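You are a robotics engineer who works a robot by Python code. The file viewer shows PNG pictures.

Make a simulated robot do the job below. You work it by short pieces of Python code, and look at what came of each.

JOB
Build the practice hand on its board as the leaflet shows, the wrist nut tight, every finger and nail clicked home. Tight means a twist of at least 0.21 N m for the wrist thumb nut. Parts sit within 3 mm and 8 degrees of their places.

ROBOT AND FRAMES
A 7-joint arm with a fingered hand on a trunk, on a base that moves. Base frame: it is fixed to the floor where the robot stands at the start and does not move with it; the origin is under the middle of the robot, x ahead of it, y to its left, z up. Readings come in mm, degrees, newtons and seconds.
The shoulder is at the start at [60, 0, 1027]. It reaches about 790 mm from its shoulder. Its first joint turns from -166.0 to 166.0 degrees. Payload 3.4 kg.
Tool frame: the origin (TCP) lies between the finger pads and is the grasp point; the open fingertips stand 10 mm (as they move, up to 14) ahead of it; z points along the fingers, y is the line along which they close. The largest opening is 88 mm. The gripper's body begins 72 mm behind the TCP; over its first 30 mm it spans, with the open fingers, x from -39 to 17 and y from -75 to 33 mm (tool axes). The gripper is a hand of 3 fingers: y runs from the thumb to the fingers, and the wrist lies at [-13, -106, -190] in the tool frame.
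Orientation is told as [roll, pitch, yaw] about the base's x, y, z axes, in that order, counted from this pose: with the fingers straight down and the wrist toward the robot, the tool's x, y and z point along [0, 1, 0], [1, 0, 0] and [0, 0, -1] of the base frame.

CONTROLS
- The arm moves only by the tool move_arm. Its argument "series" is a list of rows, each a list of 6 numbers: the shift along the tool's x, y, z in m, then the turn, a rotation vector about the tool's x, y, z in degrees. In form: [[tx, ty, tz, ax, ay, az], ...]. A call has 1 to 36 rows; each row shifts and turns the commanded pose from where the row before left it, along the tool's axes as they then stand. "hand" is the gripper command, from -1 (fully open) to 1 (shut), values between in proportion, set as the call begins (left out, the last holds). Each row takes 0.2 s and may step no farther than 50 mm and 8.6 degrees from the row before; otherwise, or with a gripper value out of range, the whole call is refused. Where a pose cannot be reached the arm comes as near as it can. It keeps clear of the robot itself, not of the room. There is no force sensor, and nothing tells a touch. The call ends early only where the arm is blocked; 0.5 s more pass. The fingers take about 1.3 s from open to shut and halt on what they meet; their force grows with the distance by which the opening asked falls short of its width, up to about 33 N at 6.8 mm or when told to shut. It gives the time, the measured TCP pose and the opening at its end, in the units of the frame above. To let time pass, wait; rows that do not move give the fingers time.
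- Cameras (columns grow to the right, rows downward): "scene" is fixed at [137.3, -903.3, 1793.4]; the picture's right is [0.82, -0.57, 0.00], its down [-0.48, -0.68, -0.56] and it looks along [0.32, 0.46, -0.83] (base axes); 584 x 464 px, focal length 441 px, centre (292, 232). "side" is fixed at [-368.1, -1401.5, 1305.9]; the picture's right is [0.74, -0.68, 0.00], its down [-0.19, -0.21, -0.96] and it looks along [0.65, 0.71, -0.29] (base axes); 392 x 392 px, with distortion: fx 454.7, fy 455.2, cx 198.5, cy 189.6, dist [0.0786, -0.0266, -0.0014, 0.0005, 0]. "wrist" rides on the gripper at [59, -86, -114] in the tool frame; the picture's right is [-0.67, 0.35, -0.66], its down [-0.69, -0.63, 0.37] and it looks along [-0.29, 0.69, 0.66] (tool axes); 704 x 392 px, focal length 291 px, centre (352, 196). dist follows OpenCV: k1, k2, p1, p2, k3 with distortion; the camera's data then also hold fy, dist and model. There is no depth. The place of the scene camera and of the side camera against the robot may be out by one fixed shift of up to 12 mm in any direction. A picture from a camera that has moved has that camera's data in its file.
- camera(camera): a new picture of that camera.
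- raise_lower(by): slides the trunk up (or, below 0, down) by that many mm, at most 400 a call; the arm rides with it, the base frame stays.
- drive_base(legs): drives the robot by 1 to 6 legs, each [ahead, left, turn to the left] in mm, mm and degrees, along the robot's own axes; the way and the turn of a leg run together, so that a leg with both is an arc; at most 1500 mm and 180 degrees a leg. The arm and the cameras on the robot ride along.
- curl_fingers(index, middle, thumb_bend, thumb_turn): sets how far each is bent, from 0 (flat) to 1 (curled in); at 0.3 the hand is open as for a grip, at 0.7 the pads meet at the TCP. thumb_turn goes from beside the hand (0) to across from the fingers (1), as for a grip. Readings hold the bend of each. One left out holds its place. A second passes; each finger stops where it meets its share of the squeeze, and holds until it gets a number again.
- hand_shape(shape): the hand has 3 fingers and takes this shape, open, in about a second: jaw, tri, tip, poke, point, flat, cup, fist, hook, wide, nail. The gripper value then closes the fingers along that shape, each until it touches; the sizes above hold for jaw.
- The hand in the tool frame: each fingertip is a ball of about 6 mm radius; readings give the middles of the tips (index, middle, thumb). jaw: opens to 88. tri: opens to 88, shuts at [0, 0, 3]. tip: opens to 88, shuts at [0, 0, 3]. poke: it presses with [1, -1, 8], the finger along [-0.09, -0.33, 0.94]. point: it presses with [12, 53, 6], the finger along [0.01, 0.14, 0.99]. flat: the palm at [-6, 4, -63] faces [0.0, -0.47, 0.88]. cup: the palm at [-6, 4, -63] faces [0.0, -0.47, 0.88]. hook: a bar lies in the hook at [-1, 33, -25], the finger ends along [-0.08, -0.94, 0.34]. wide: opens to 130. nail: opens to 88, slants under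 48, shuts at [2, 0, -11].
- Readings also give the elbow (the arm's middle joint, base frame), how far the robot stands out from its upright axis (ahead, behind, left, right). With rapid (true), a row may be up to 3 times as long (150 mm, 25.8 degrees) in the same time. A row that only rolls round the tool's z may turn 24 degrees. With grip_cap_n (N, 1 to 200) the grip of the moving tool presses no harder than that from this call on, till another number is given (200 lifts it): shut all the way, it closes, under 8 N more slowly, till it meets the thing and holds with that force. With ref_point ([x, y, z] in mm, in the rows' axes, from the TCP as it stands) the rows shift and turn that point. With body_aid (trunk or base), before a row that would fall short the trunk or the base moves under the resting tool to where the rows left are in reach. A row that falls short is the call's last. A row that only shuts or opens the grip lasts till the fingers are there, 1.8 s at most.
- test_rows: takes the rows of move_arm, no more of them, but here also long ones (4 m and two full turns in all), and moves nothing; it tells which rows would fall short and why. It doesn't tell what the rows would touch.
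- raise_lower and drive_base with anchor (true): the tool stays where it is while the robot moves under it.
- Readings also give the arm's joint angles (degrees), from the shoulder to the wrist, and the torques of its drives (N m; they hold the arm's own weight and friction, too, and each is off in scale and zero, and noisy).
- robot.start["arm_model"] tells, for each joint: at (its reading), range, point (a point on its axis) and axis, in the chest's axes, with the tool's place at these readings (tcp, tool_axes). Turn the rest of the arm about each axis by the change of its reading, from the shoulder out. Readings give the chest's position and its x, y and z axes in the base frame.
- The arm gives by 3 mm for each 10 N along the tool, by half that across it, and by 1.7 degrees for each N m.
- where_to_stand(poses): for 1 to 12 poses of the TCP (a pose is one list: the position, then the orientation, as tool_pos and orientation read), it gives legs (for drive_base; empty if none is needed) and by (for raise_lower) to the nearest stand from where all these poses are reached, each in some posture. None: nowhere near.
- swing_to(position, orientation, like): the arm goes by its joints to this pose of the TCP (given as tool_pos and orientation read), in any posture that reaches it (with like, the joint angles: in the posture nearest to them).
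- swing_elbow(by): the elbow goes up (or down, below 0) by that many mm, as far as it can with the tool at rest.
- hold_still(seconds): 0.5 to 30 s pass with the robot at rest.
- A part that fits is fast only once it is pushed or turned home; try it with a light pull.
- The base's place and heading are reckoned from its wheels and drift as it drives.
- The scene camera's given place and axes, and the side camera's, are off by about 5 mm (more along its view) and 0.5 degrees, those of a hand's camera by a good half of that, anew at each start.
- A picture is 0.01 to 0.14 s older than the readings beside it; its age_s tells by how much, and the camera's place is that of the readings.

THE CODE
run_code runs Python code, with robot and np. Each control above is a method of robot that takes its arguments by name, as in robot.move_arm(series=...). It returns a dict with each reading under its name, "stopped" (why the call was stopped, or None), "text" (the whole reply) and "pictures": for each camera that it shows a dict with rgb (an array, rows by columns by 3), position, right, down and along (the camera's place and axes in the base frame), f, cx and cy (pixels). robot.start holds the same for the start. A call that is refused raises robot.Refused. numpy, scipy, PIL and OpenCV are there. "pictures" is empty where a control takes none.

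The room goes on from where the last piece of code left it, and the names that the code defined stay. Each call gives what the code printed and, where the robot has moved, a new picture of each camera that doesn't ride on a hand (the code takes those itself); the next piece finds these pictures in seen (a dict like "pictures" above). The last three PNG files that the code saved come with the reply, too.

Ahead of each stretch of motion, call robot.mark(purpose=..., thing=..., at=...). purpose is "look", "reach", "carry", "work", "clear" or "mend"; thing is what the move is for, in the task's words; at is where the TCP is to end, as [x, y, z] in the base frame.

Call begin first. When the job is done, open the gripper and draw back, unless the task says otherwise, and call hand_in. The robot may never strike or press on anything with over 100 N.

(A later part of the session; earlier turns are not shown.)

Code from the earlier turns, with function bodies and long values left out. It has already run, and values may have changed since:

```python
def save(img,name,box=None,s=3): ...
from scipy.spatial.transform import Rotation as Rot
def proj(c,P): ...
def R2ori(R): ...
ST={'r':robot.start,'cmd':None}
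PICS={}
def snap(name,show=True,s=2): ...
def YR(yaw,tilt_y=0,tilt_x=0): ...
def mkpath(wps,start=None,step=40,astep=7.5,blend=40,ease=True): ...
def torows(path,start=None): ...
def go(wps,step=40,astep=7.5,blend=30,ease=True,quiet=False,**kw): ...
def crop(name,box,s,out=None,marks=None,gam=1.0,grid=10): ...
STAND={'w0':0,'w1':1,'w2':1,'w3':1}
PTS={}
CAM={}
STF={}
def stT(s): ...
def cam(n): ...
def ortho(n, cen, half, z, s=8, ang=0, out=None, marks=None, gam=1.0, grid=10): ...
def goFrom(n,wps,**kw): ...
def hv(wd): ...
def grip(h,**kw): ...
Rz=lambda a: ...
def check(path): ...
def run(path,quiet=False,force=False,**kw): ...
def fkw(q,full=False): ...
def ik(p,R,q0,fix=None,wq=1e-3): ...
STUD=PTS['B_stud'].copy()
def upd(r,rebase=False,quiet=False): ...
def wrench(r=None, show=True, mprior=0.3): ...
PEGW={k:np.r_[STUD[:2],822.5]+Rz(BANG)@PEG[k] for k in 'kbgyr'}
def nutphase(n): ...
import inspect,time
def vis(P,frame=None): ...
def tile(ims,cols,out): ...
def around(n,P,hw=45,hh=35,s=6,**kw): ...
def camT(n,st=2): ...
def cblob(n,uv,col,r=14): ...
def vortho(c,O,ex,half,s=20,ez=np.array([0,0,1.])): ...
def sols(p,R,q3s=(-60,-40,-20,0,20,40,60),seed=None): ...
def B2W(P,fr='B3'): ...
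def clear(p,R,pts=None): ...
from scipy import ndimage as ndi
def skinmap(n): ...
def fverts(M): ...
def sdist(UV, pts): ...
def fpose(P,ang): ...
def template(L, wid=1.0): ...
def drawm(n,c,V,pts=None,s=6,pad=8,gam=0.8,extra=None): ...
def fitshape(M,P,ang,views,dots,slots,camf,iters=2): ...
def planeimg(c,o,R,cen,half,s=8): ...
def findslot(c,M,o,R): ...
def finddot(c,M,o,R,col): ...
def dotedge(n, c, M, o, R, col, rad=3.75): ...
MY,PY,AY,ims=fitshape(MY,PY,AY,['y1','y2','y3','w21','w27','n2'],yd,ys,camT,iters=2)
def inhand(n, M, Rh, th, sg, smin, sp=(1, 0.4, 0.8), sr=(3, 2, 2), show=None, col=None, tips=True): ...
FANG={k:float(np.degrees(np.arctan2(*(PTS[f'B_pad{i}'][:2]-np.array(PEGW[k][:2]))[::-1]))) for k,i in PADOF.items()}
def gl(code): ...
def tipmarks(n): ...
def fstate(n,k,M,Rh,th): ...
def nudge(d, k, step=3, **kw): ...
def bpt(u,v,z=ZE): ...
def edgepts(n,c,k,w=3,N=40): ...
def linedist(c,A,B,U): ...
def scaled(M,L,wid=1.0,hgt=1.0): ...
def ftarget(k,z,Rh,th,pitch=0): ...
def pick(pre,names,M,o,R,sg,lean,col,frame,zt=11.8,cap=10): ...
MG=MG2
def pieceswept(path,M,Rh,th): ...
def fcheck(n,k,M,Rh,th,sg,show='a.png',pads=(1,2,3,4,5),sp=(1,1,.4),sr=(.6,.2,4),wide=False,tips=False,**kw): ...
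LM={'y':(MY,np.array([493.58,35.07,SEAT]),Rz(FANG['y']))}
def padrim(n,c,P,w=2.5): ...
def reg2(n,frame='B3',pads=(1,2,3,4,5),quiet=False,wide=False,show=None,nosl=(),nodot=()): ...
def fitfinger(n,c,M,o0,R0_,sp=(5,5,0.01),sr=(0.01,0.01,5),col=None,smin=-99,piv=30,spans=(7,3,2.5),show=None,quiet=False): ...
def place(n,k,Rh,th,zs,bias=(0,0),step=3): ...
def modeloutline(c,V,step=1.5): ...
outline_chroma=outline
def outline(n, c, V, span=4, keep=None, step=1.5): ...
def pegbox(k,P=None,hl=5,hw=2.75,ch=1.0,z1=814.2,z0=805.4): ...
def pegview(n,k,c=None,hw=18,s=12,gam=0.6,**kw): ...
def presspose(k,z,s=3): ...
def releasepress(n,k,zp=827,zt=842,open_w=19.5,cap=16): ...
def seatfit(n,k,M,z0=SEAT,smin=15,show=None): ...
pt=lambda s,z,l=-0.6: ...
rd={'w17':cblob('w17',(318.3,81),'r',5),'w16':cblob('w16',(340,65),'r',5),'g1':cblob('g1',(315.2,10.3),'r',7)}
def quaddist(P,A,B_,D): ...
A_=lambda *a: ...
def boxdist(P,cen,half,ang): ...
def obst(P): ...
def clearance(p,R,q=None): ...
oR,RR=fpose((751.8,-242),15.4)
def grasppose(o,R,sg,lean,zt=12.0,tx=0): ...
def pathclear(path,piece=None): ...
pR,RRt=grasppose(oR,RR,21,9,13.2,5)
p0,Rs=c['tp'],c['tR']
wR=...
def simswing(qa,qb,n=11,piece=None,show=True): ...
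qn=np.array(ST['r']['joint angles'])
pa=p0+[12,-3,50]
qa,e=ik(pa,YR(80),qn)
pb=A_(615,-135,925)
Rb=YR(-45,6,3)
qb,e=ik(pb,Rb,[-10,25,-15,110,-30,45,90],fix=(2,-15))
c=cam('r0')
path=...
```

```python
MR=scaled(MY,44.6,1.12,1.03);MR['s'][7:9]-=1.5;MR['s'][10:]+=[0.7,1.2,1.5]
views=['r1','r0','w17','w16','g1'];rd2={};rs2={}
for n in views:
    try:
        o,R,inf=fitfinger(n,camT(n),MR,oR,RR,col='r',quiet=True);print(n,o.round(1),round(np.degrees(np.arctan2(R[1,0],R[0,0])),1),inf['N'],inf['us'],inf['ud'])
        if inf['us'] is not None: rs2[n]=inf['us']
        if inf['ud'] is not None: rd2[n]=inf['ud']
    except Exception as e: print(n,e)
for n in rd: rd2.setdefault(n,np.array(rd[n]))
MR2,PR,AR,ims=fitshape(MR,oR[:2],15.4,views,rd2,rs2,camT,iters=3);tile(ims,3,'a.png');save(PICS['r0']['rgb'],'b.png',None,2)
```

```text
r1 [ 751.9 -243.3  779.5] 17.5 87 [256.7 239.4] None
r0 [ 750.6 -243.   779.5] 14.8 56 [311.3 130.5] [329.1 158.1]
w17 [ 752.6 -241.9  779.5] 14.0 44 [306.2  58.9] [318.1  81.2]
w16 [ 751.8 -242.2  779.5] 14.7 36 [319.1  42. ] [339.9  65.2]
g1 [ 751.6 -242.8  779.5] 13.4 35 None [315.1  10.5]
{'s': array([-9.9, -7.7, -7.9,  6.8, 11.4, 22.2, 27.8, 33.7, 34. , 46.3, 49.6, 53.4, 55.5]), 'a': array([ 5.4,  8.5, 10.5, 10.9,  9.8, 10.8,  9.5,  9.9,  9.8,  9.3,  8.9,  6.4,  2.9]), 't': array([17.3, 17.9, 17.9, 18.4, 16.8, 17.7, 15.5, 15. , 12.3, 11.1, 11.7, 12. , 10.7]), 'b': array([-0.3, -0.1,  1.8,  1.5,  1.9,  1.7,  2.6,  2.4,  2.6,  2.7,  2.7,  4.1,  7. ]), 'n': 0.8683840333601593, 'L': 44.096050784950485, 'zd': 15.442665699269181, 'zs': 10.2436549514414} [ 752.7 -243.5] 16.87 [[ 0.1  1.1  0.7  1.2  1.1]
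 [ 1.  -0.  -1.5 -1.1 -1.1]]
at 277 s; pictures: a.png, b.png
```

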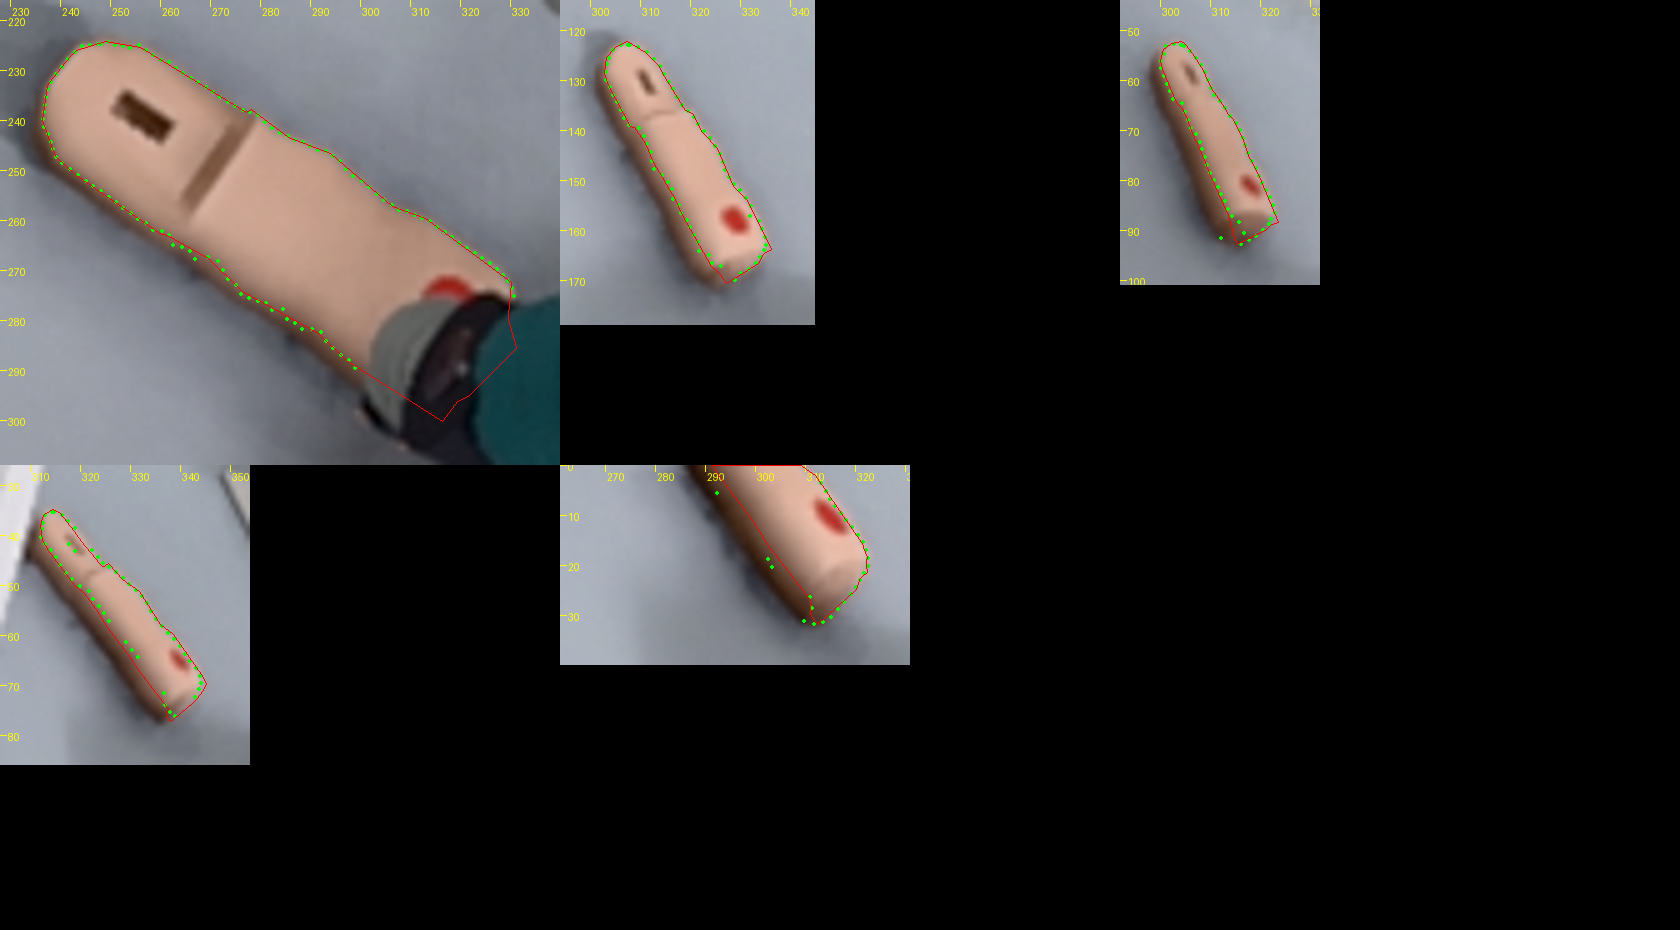

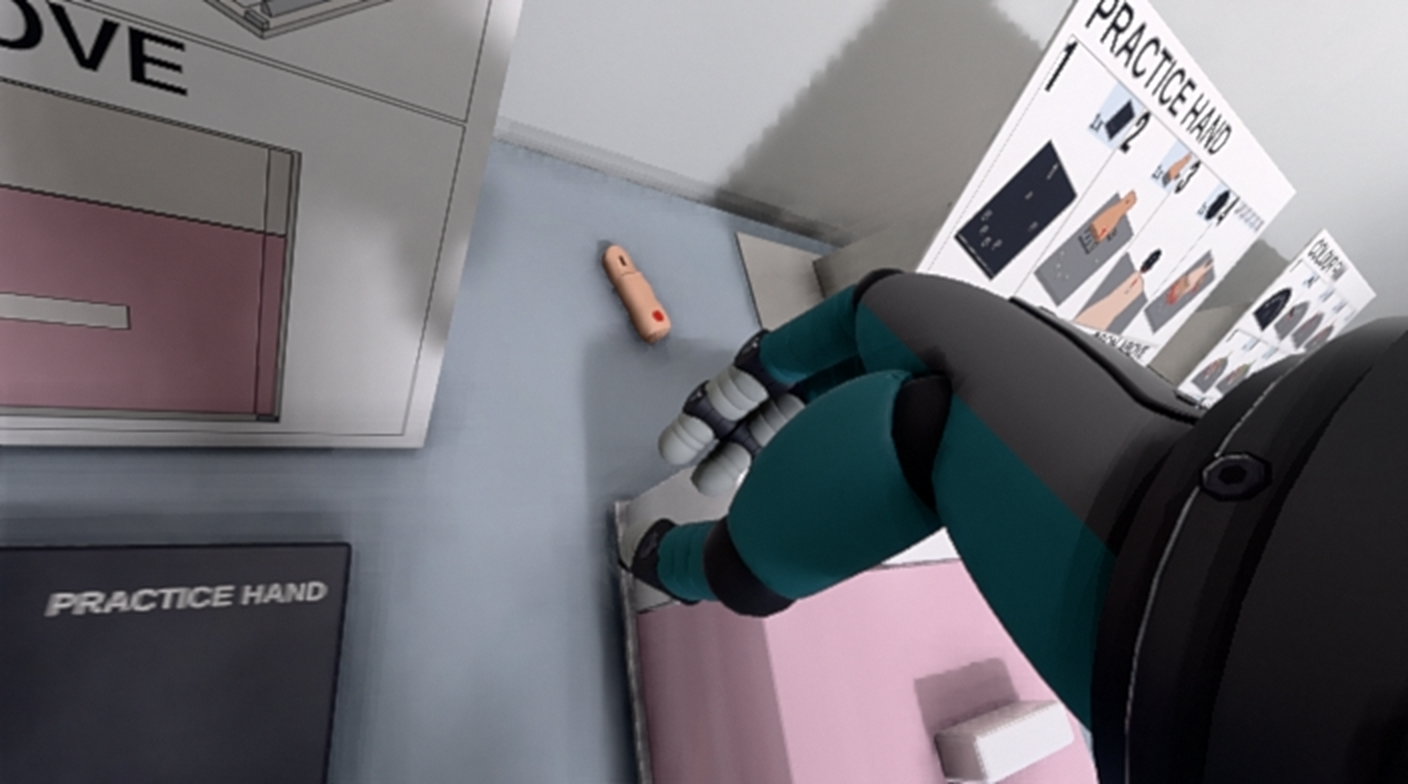

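```python
outline_grad=outline
def outline(n,c,V,span=4,keep=None,step=1.5):
    return (outline_grad if str(STAND.get(n,'')).startswith('B') else outline_chroma)(n,c,V,span,keep,step)
MR2,PR,AR,ims=fitshape(MR,oR[:2],15.4,views,rd2,rs2,camT,iters=3);tile(ims,3,'a.png')
o1,R1,inf=fitfinger('r1',cam('r1'),MR2,*fpose(PR,AR),col='r')
```

```text
{'s': array([-9.6, -7.7, -4.9,  7.4, 12.5, 22. , 29.2, 33.1, 33.4, 45.1, 50.3, 53.1, 55.1]), 'a': array([ 6. ,  9.1, 10.9, 10.6,  9.7, 10.4,  9.5,  9.7,  9.8,  9.5,  8.9,  6.7,  3.1]), 't': array([16.7, 17.2, 17.2, 17.7, 16.5, 17.7, 15.7, 15.7, 13.3, 12.7, 13. , 13.3, 12.5]), 'b': array([1. , 0.9, 1. , 0.7, 0.9, 0.9, 0.9, 0.7, 0.8, 1. , 1.1, 2.8, 6. ]), 'n': 2.673335375595368, 'L': 43.60349877083916, 'zd': 17.101467562664894, 'zs': 12.305359921452569} [ 752.4 -242.4] 16.63 [[-0.4  0.6  0.   0.5  0.9]
 [ 0.   0.7 -0.7 -0.4 -0.1]]
r1 fit dx [ 0.2   0.16  0.    0.    0.    0.05 -0.01] N 117 rms 0.15 slot [0.02 0.01] dot [] | o [ 752.51 -242.19  779.5 ] rpy [ 0.    0.   16.69]
at 277 s; pictures: a.png
```

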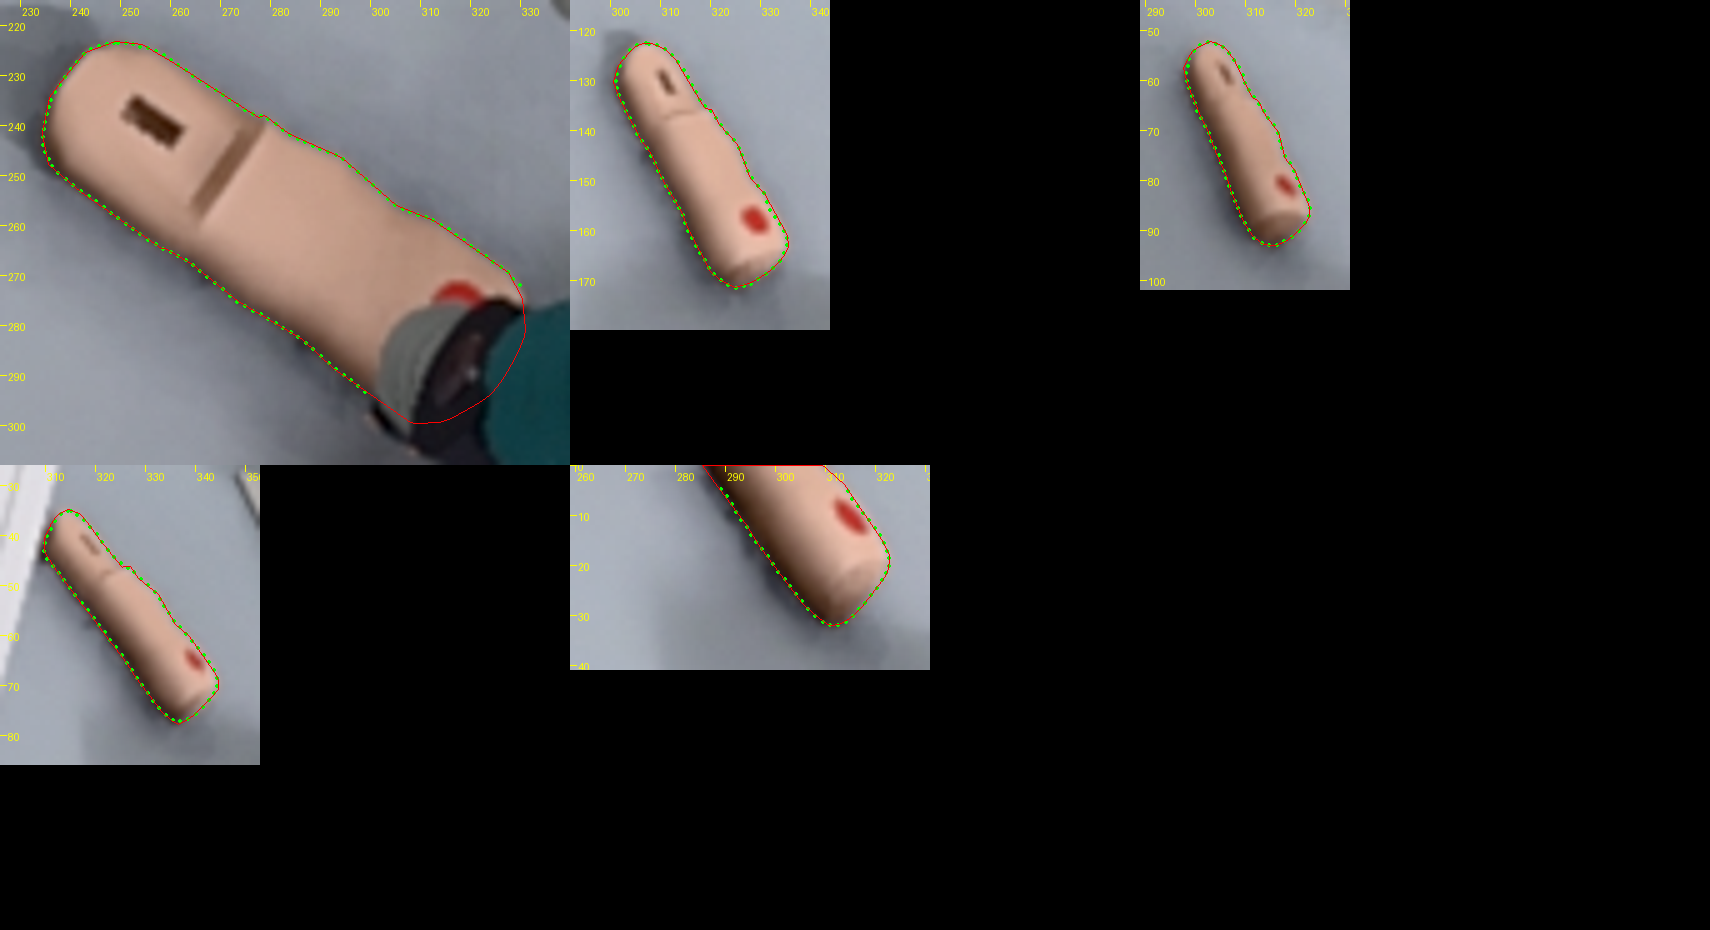

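```python
MR=MR2;Rk=Rz(FANG['r']);P0=np.r_[PEGW['r'][:2],815];t=np.linspace(0,2*np.pi,30)
mk=[]
for sg,col in ((13,(0,255,0)),(21,(255,255,0))):
    for ds,l in ((4.6,-15),(-9.5,-15),(0,15)): mk.append((P0+Rk@[sg+1.1+ds,l,0]+6*np.c_[np.cos(t),np.sin(t),0*t],col))
tile([ortho(n,(545,5),(45,40),815,8,0,marks=mk,gam=0.8) for n in ['w17','w45']],2,'a.png')
```

```text
at 277 s; pictures: a.png
```

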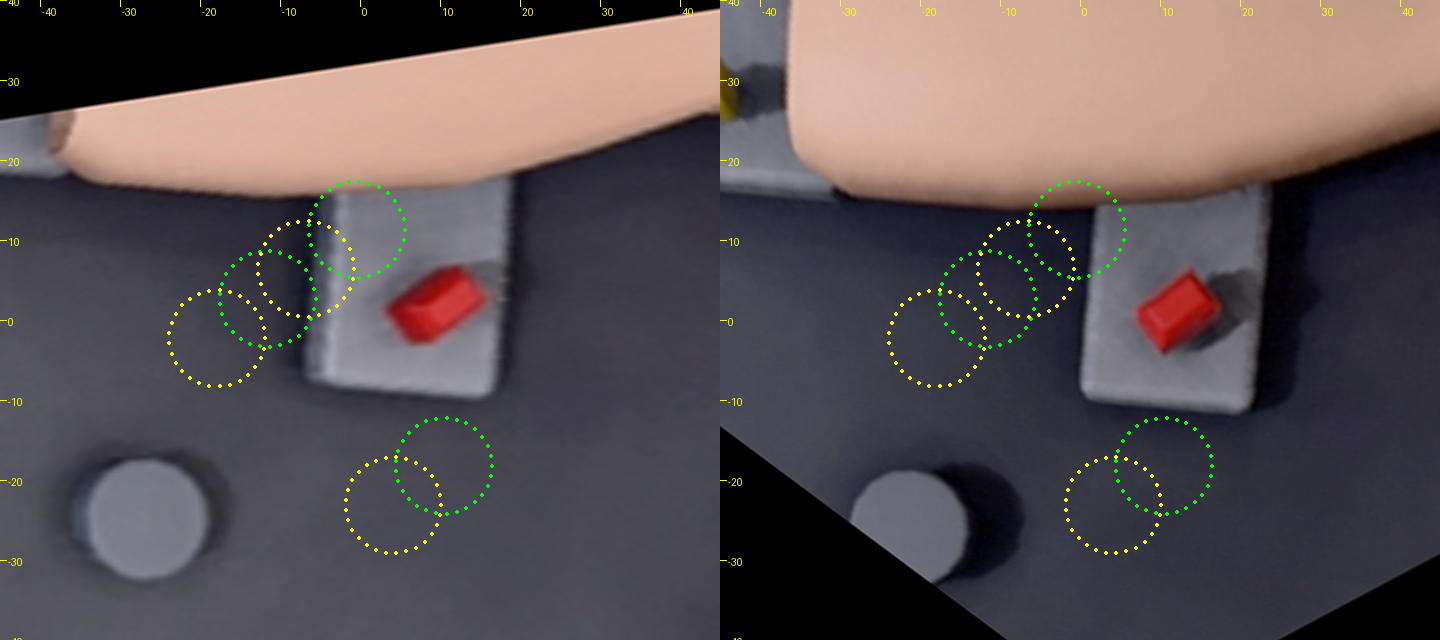

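```python
def pick(pre,names,M,o,R,sg,lean,col,frame,zt=11.8,cap=10,tx=0):
    pg,Rg=grasppose(o,R,sg,lean,zt,tx);pg=pg+Rg[:,1]*0.6
    goFrom(pre,[(pg,Rg)],step=14,blend=7);n1,n2=names;snap(n1,False);STAND[n1]=frame
    o,R,inf=fitfinger(n1,cam(n1),M,o,R,col=col,smin=sg-8);c=cam(n1);rel=R.T@(c['tp']+3*c['tR'][:,2]-o);print('pad middle in piece frame',rel)
    if not(inf['N']>45 and abs(rel[1])<3 and abs(rel[2]-(zt-3))<2): raise RuntimeError('off')
    Rh,th=c['tR'].T@R,c['tR'].T@(o-c['tp']);ST['pre']=(Rh,th)
    grip(1,grip_cap_n=cap);snap(n2,False);STAND[n2]=frame
    return inhand(n2,M,Rh,th,sg,sg+8,sp=(1,1,0.4),sr=(0.8,0.15,4),show='a.png')
RhR,thR=pick('r1',('r2','r3'),MR,o1,R1,25,9,'r',2,zt=12.8,tx=5)
tile([crop(n,(250,170,420,330),4.5,gam=0.7) for n in ['r2','r3']],2,'b.png')
```

```text
t 278.1 pos [779.3, -238.9, 794.2] ori [9.0, 5.1, -73.5] w 38.5 stop None | cmd [ 776.3 -236.   792.2] [  9.    5.  -73.3]
   q [-3.3, 63.0, -14.4, 58.1, -21.9, 44.0, 89.4] tq [-1.16, -11.83, -1.12, -4.78, -0.07, -0.21, 0.02] chest [121.9, -130.1, 1024.0]
r2 fit dx [ 1.61 -1.03 -0.   -0.    0.    0.32  0.03] N 95 rms 0.29 slot [0.13 0.04] dot [] | o [ 754.4  -242.87  779.5 ] rpy [-0.  0. 17.]
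pad middle in piece frame [24.7 -2.2 11.1]
t 279.7 pos [778.3, -238.3, 792.0] ori [8.9, 5.2, -73.3] w 17.0 stop None | cmd [ 776.3 -236.   792.2] [  9.    5.  -73.3]
   q [-3.4, 63.1, -14.4, 58.2, -21.8, 43.8, 89.5] tq [-0.1, -13.03, -1.45, -4.65, -0.21, 0.01, -0.06] chest [122.0, -130.1, 1023.9]
   tips [[4.9, 11.5, 3.7], [-9.6, 12.1, 2.2], [0.4, -15.8, 2.2]] bend [0.65, 0.64, 0.61, 1.0]
r3 in hand: dx [-0.86 -1.05  0.08 -0.31  0.02  0.01  0.53] N 58 rms 0.37 slot True | origin [-26.97   0.02   9.93] axis at grip [-0.88 -1.15  5.01] rpy [-5.32  9.05  0.74]
at 280 s; pictures: scene, side, a.png, b.png
```

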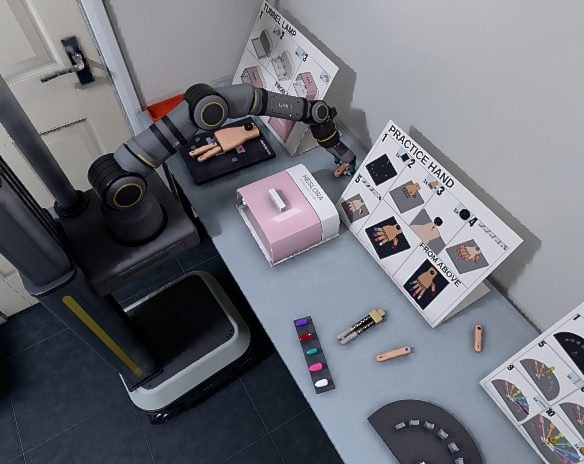

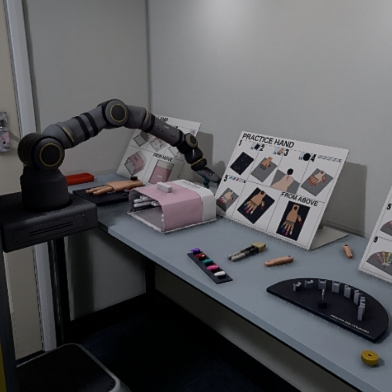

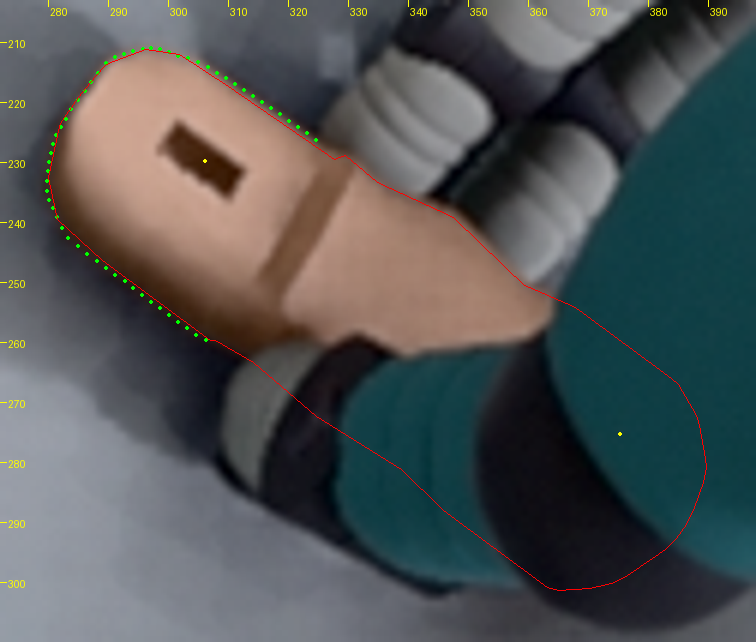

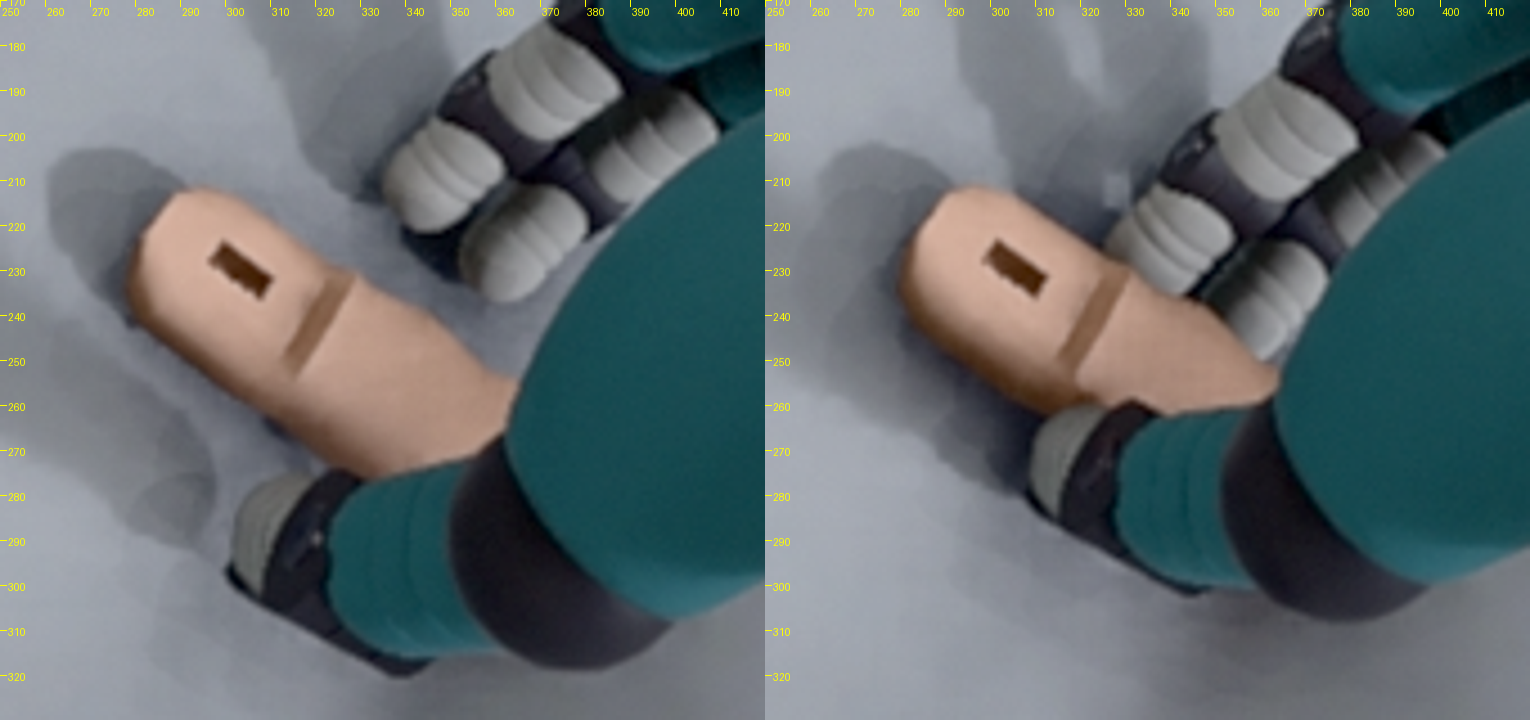

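```python
o3,R3,inf=fitfinger('r3',cam('r3'),MR,o1,R1,col='r',smin=33);c=cam('r3');Rh,th=c['tR'].T@R3,c['tR'].T@(o3-c['tp']);print('on table',th,th+Rh@[25,0,9])
RhR,thR=inhand('r3',MR,Rh,th,25,33,sp=(1,0.5,0.7),sr=(0.8,0.15,4))
pT,RT=ftarget('r',820,RhR,thR);print(pT,R2ori(RT))
STAND['r3']='B3';CAM.pop('r3',None);c=cam('r3');p0,Rs=c['tp'],c['tR'];ST['cmd']=(p0.copy(),Rs.copy())
W2B=lambda P,fr='B3':stT(fr)[0]@np.array(P,float)+stT(fr)[1]
wR=[(p0-45*Rs[:,2],Rs),(W2B([722,-215,915]),Rs),(W2B([640,-130,925]),YR(-20,6,4)),(W2B([570,-50,900]),YR(60,8,5)),(pT+[0,-5,40],RT@Rz(8)),(pT+[0,0,18],RT),(pT,RT)]
path=mkpath(wR,step=40,astep=8.4,blend=22);print(len(path),check(path))
pw=[(B2W(p),stT('B3')[0].T@R) for p,R in path];print(pathclear(pw,(MR,RhR,thR)),[round(R2ori(R)[2]) for p,R in path])
```

```text
r3 fit dx [-0.41 -0.78 -0.   -0.    0.    1.18  0.42] N 60 rms 0.36 slot [0.27 0.09] dot [] | o [ 752.52 -243.64  779.5 ] rpy [-0.    0.   17.87]
on table [-26.7  -0.1   9. ] [-0.6 -1.5  4.1]
r3 in hand: dx [ 0.03 -0.32  0.23 -0.33  0.02 -0.63  0.36] N 59 rms 0.37 slot True | origin [-26.62  -0.67   8.81] axis at grip [-0.54 -1.9   3.88] rpy [-5.4   9.02  0.85]
[535.5  -6.9 832.7] [  8.9   5.5 127. ]
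29 (True, 'every row is in reach\nfingertips at the last pose, as now bent (base frame): [[526.0, -12.0, 828.0], [536.0, -2.0, 825.0], [545.0, -31.0, 831.0]]')
[((15, 'cam', 'lampleaf'), [745.0, -228.0, 879.0]), ((16, 'cam', 'lampleaf'), [765.0, -240.0, 846.0]), ((20, 'tips', 'lamp'), [684.0, -176.0, 920.0])] [-71, -71, -71, -71, -64, -56, -48, -39, -31, -23, -15, -6, 2, 10, 19, 27, 36, 44, 52, 61, 69, 77, 85, 94, 102, 110, 119, 126, 127]
at 280 s; pictures: scene, side
```

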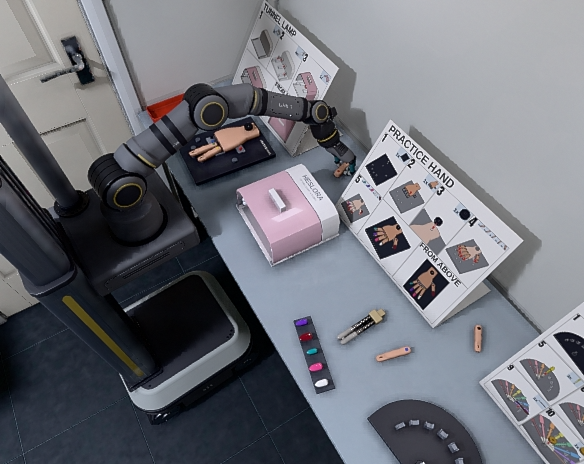

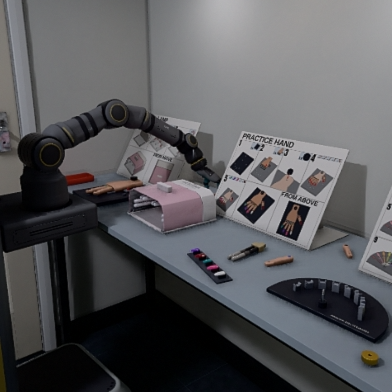

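```python
LM['g']=(MG,A_(491.35,57.1,805.9),Rz(175.2)@Rot.from_euler('y',-0.6,degrees=True).as_matrix())
robot.mark(purpose='carry',thing='thumb (red dot)',at=[float(x) for x in B2W(pT-[0,0,11])])
ST['cmd']=(p0.copy(),Rs.copy());wR[0]=(p0-45*Rs[:,2]+[-3,-6,0],Rs);wR[1]=(W2B([718,-224,918]),Rs);wR[2]=(W2B([640,-130,930]),YR(-20,6,4))
go(wR,step=40,astep=8.4,blend=22)
RhR4,thR4=fcheck('r4','r',MR,RhR,thR,25,wide=True);save(PICS['r4']['rgb'],'b.png',None,2)
```

```text
t 286.1 pos [536.0, -17.1, 831.7] ori [8.9, 5.6, 125.0] w 14.4 stop None | cmd [535.5  -6.9 832.7] [  8.9   5.5 127. ]
   q [20.0, 44.7, 37.2, 93.3, 0.9, 68.6, -109.2] tq [-0.36, -10.43, 2.6, -3.74, 0.28, 0.25, 0.02] chest [121.9, -130.0, 1024.0]
r4 reg [-2.26  2.68 -1.28 -0.12 -0.04  0.88] tp [533.93  -5.26 829.81] {'sloty': [-0.7, 0.0], 'slotg': [-0.2, -1.2], 'front': 0.8, 'left': 1.0, 'right': 0.8, 1: 1.3, 2: 1.0}
r4 in hand: dx [ 0.43  0.56 -0.07 -0.01  0.04  0.13  0.25] N 62 rms 0.35 slot True | origin [-26.22  -1.17   8.98] axis at grip [-0.14 -2.46  4.07] rpy [-5.39  9.07  0.97]
r4 mouth off peg (along,left,z) [  0.61  -2.16 817.07] rpy [0.19 0.08 1.11] slot z 829.3
   F [-0.1  0.1 -0. ] Mz -0.03 +- 0.05 resid [ 0.04 -0.41  0.08  0.28  0.02 -0.04  0.02]
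   tips [[6.5, 10.9, 3.8], [-9.5, 13.0, 3.0], [1.5, -16.2, 1.7]]
at 286 s; pictures: scene, side, a.png, b.png
```

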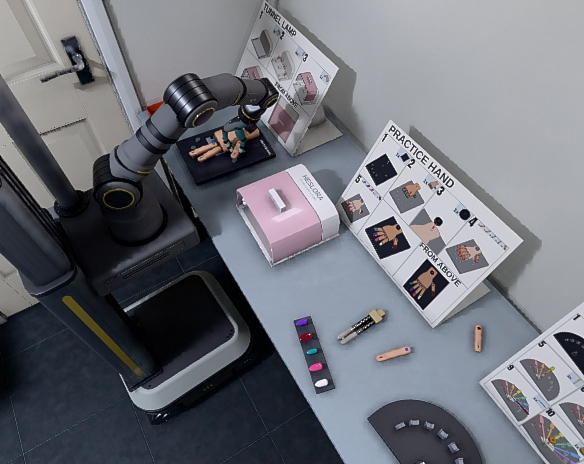

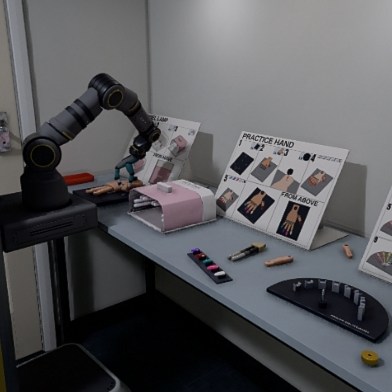

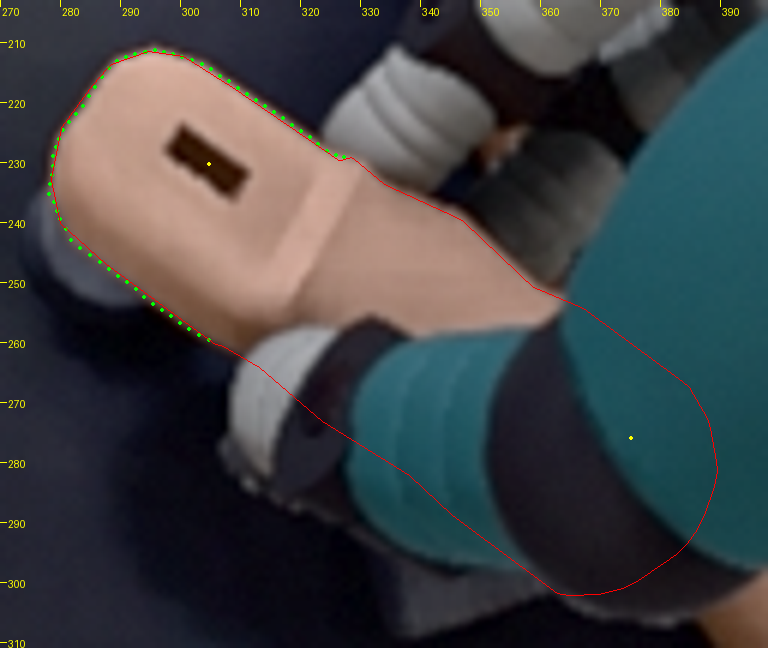

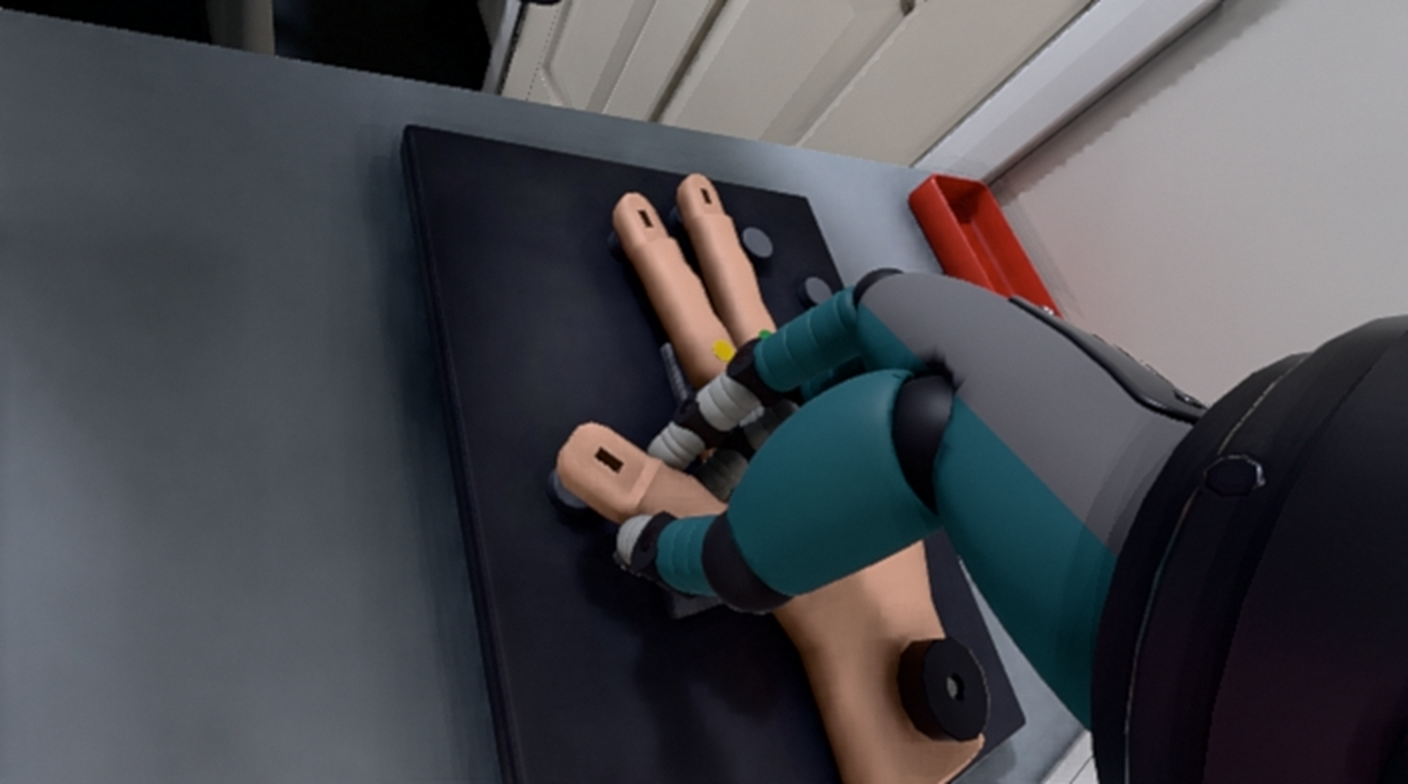

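```python
t=np.linspace(0,2*np.pi,40);circ=lambda P,r:np.array(P,float)+r*np.c_[np.cos(t),np.sin(t),0*t]
ims=[]
for n in ['w45','r4']:
    c=cam(n)
    for P,r in ((PTS['B_pad5'],7.7),(np.r_[STUD[:2],837],2.8)):
        u=proj(c,P).round().astype(int);ims.append(crop(n,(u[0]-30,u[1]-30,u[0]+30,u[1]+30),7,gam=0.45,marks=[proj(c,circ(P,r)),(proj(c,circ(P,14.3)),(255,255,0))]))
ims.insert(2,ortho('w45',(556,5),(21,21),806.3,10,0,gam=0.6,grid=5));ims.append(ortho('r4',(556,5),(21,21),806.3,10,0,gam=0.4,grid=5))
tile(ims,3,'a.png')
```

```text
at 286 s; pictures: a.png
```

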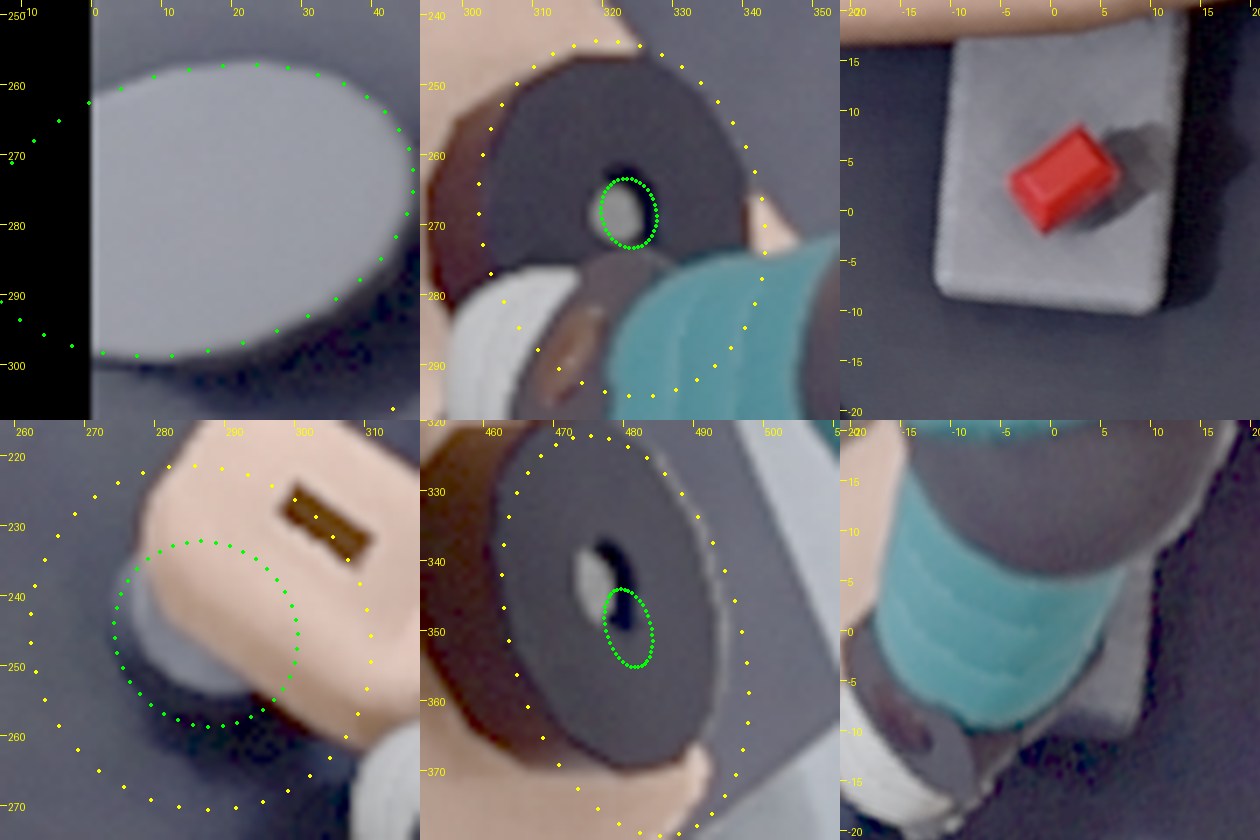

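```python
src=inspect.getsource(reg2)
src=src.replace("nodot=()):","nodot=(),extra=(),x0=None):").replace(";x=np.zeros(6)\n",";x=np.zeros(6) if x0 is None else np.array(x0,float)\n")
src=src.replace("E={k:edgepts(n,c,k,w) for k in EDG}","E={k:edgepts(n,c,k,w) for k in EDG if (c['position']-EDG[k][0])@EDG[k][2]<-20}").replace("U={};D={}","U={f'x{i}':(np.array(P,float),np.array(u,float)) for i,(P,u) in enumerate(extra)};D={}")
exec(src);REG2SRC=src
STF['B3']=A_(9.3,5.0,2.8)
reg2('r4',extra=[(np.r_[STUD[:2],837],(477.5,343.5))],wide=True,show='a.png');fstate('r4','r',MR,RhR4,thR4)
c=cam('r4');ims=[]
for P,r in ((PTS['B_pad5'],7.7),(np.r_[STUD[:2],837],2.8)):
    u=proj(c,P).round().astype(int);ims.append(crop('r4',(u[0]-30,u[1]-30,u[0]+30,u[1]+30),7,gam=0.45,marks=[proj(c,circ(P,r)),(proj(c,circ(P,14.3)),(255,255,0))]))
ims.append(ortho('r4',(556,5),(21,21),806.3,10,0,gam=0.4,grid=5));tile(ims,3,'b.png')
```

```text
r4 reg [-1.16 -0.67  1.35 -0.12 -0.05  0.19] tp [535.99  -8.5  832.44] {'x0': [0.7, 0.1], 'sloty': [0.6, 0.1], 'doty': [-0.5, -0.2], 'slotg': [0.4, -0.9], 'front': 0.0, 'left': 0.3, 1: 0.7, 2: 0.6}
r4 mouth off peg (along,left,z) [  0.97   1.65 819.7 ] rpy [0.2  0.08 1.13] slot z 831.9
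at 286 s; pictures: a.png, b.png
```

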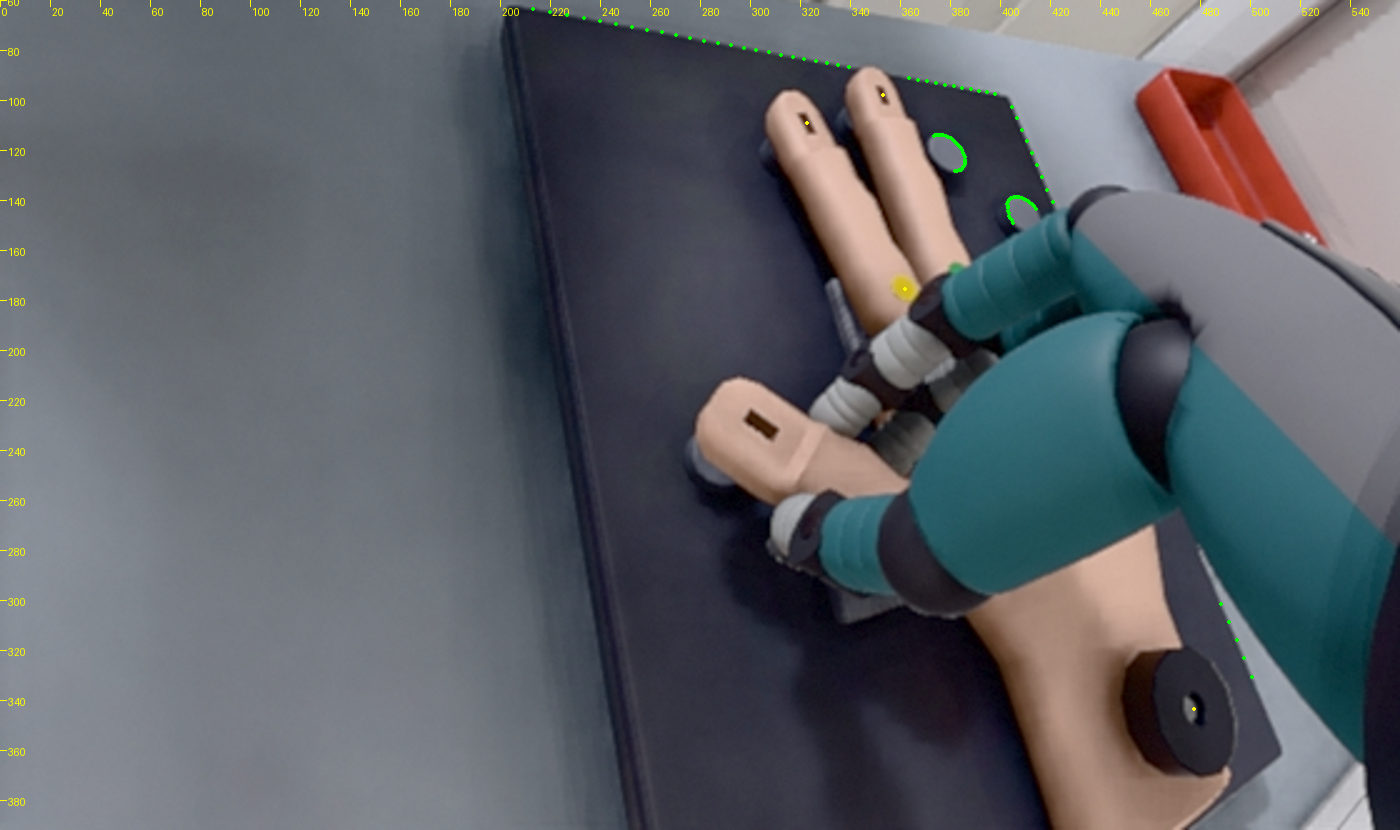

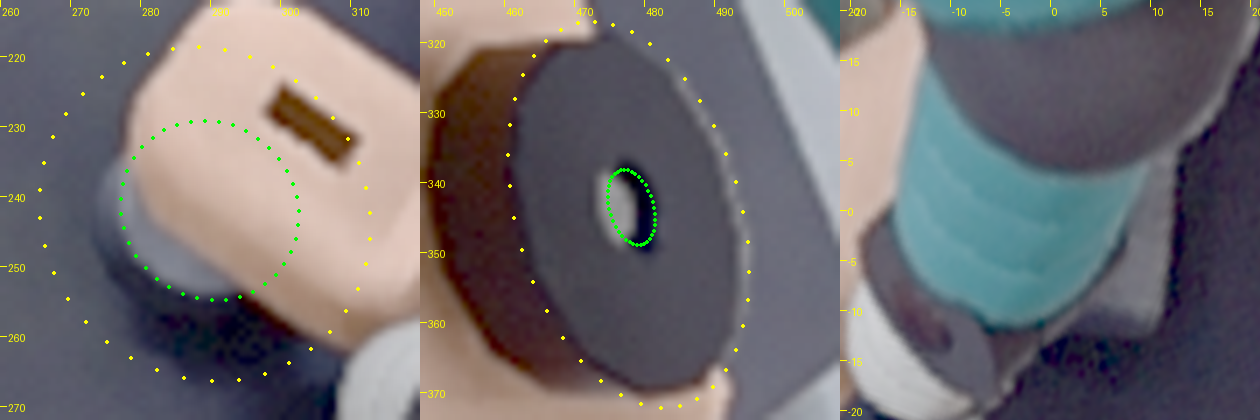

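```python
def nuthole(n):
    c=cam(n);P=np.r_[STUD[:2],837.];I,Lc=planeimg(c,P,np.eye(3),(0,0,0),(7,7),6);g=I.sum(-1);rr=np.linalg.norm(Lc,axis=-1);bg=np.median(g[(rr>5.5)&(rr<7)])
    w=(np.abs(g-bg)>0.3*bg)&(rr<5.5);w=ndi.binary_fill_holes(ndi.binary_closing(w,iterations=4));return P,proj(c,P+Lc[w].mean(0))
print(nuthole('r4'))
def fcheck(n,k,M,Rh,th,sg,show='a.png',pads=(1,2,3,4,5),sp=(1,1,.4),sr=(.6,.2,4),wide=False,tips=False,nut=False,**kw):
    snap(n,False);reg2(n,pads=pads,wide=wide,quiet=nut)
    if nut: reg2(n,pads=pads,extra=[nuthole(n)])
    a,b=inhand(n,M,Rh,th,sg,sg+8,sp=sp,sr=sr,tips=tips,show=show,**kw);fstate(n,k,M,a,b);wrench();print('   tips',PICS[n]['tips'].tolist());return a,b
place('r4','r',RhR4,thR4,[816.5,814.8],bias=(0.1,0.1))
a,b=fcheck('r5','r',MR,RhR4,thR4,25,nut=True)
tile([crop(n,(240,170,420,350),4.2,gam=0.6) for n in ['r4','r5']],2,'b.png')
```

```text
(array([614.3,  56.6, 837. ]), array([477.4, 343.8]))
t 287.0 pos [534.9, -16.0, 827.1] ori [8.8, 5.6, 124.0] w 14.4 stop None | cmd [535.5  -6.3 827.6] [  9.    5.5 126.9]
   q [20.0, 44.8, 37.0, 93.9, 1.2, 67.3, -108.5] tq [-0.55, -9.57, 2.56, -4.16, 0.24, 0.25, -0.02] chest [121.9, -130.0, 1023.9]
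r5 reg [ 0.69 -0.72  0.52 -0.19 -0.1   0.1 ] tp [534.91  -7.04 828.04] {'x0': [0.4, 0.1], 'sloty': [0.7, 0.1], 'doty': [-0.3, -0.2], 'slotg': [0.4, -1.1], 'front': 0.3, 'left': 0.0, 1: 0.9, 2: 0.5}
r5 in hand: dx [ 0.01  0.02 -0.01 -0.01  0.04 -0.1   0.23] N 62 rms 0.36 slot True | origin [-26.22  -1.23   8.98] axis at grip [-0.14 -2.48  4.09] rpy [-5.42  9.1   0.87]
r5 mouth off peg (along,left,z) [  0.96   0.42 815.34] rpy [ 0.26  0.18 -0.09] slot z 827.5
   F [ 0.2  0.2 -0.4] Mz 0.03 +- 0.05 resid [-0.15  0.45  0.04 -0.16 -0.01 -0.04 -0.02]
   tips [[6.5, 10.9, 3.8], [-9.5, 13.0, 3.0], [1.5, -16.2, 1.7]]
at 287 s; pictures: scene, side, a.png, b.png
```

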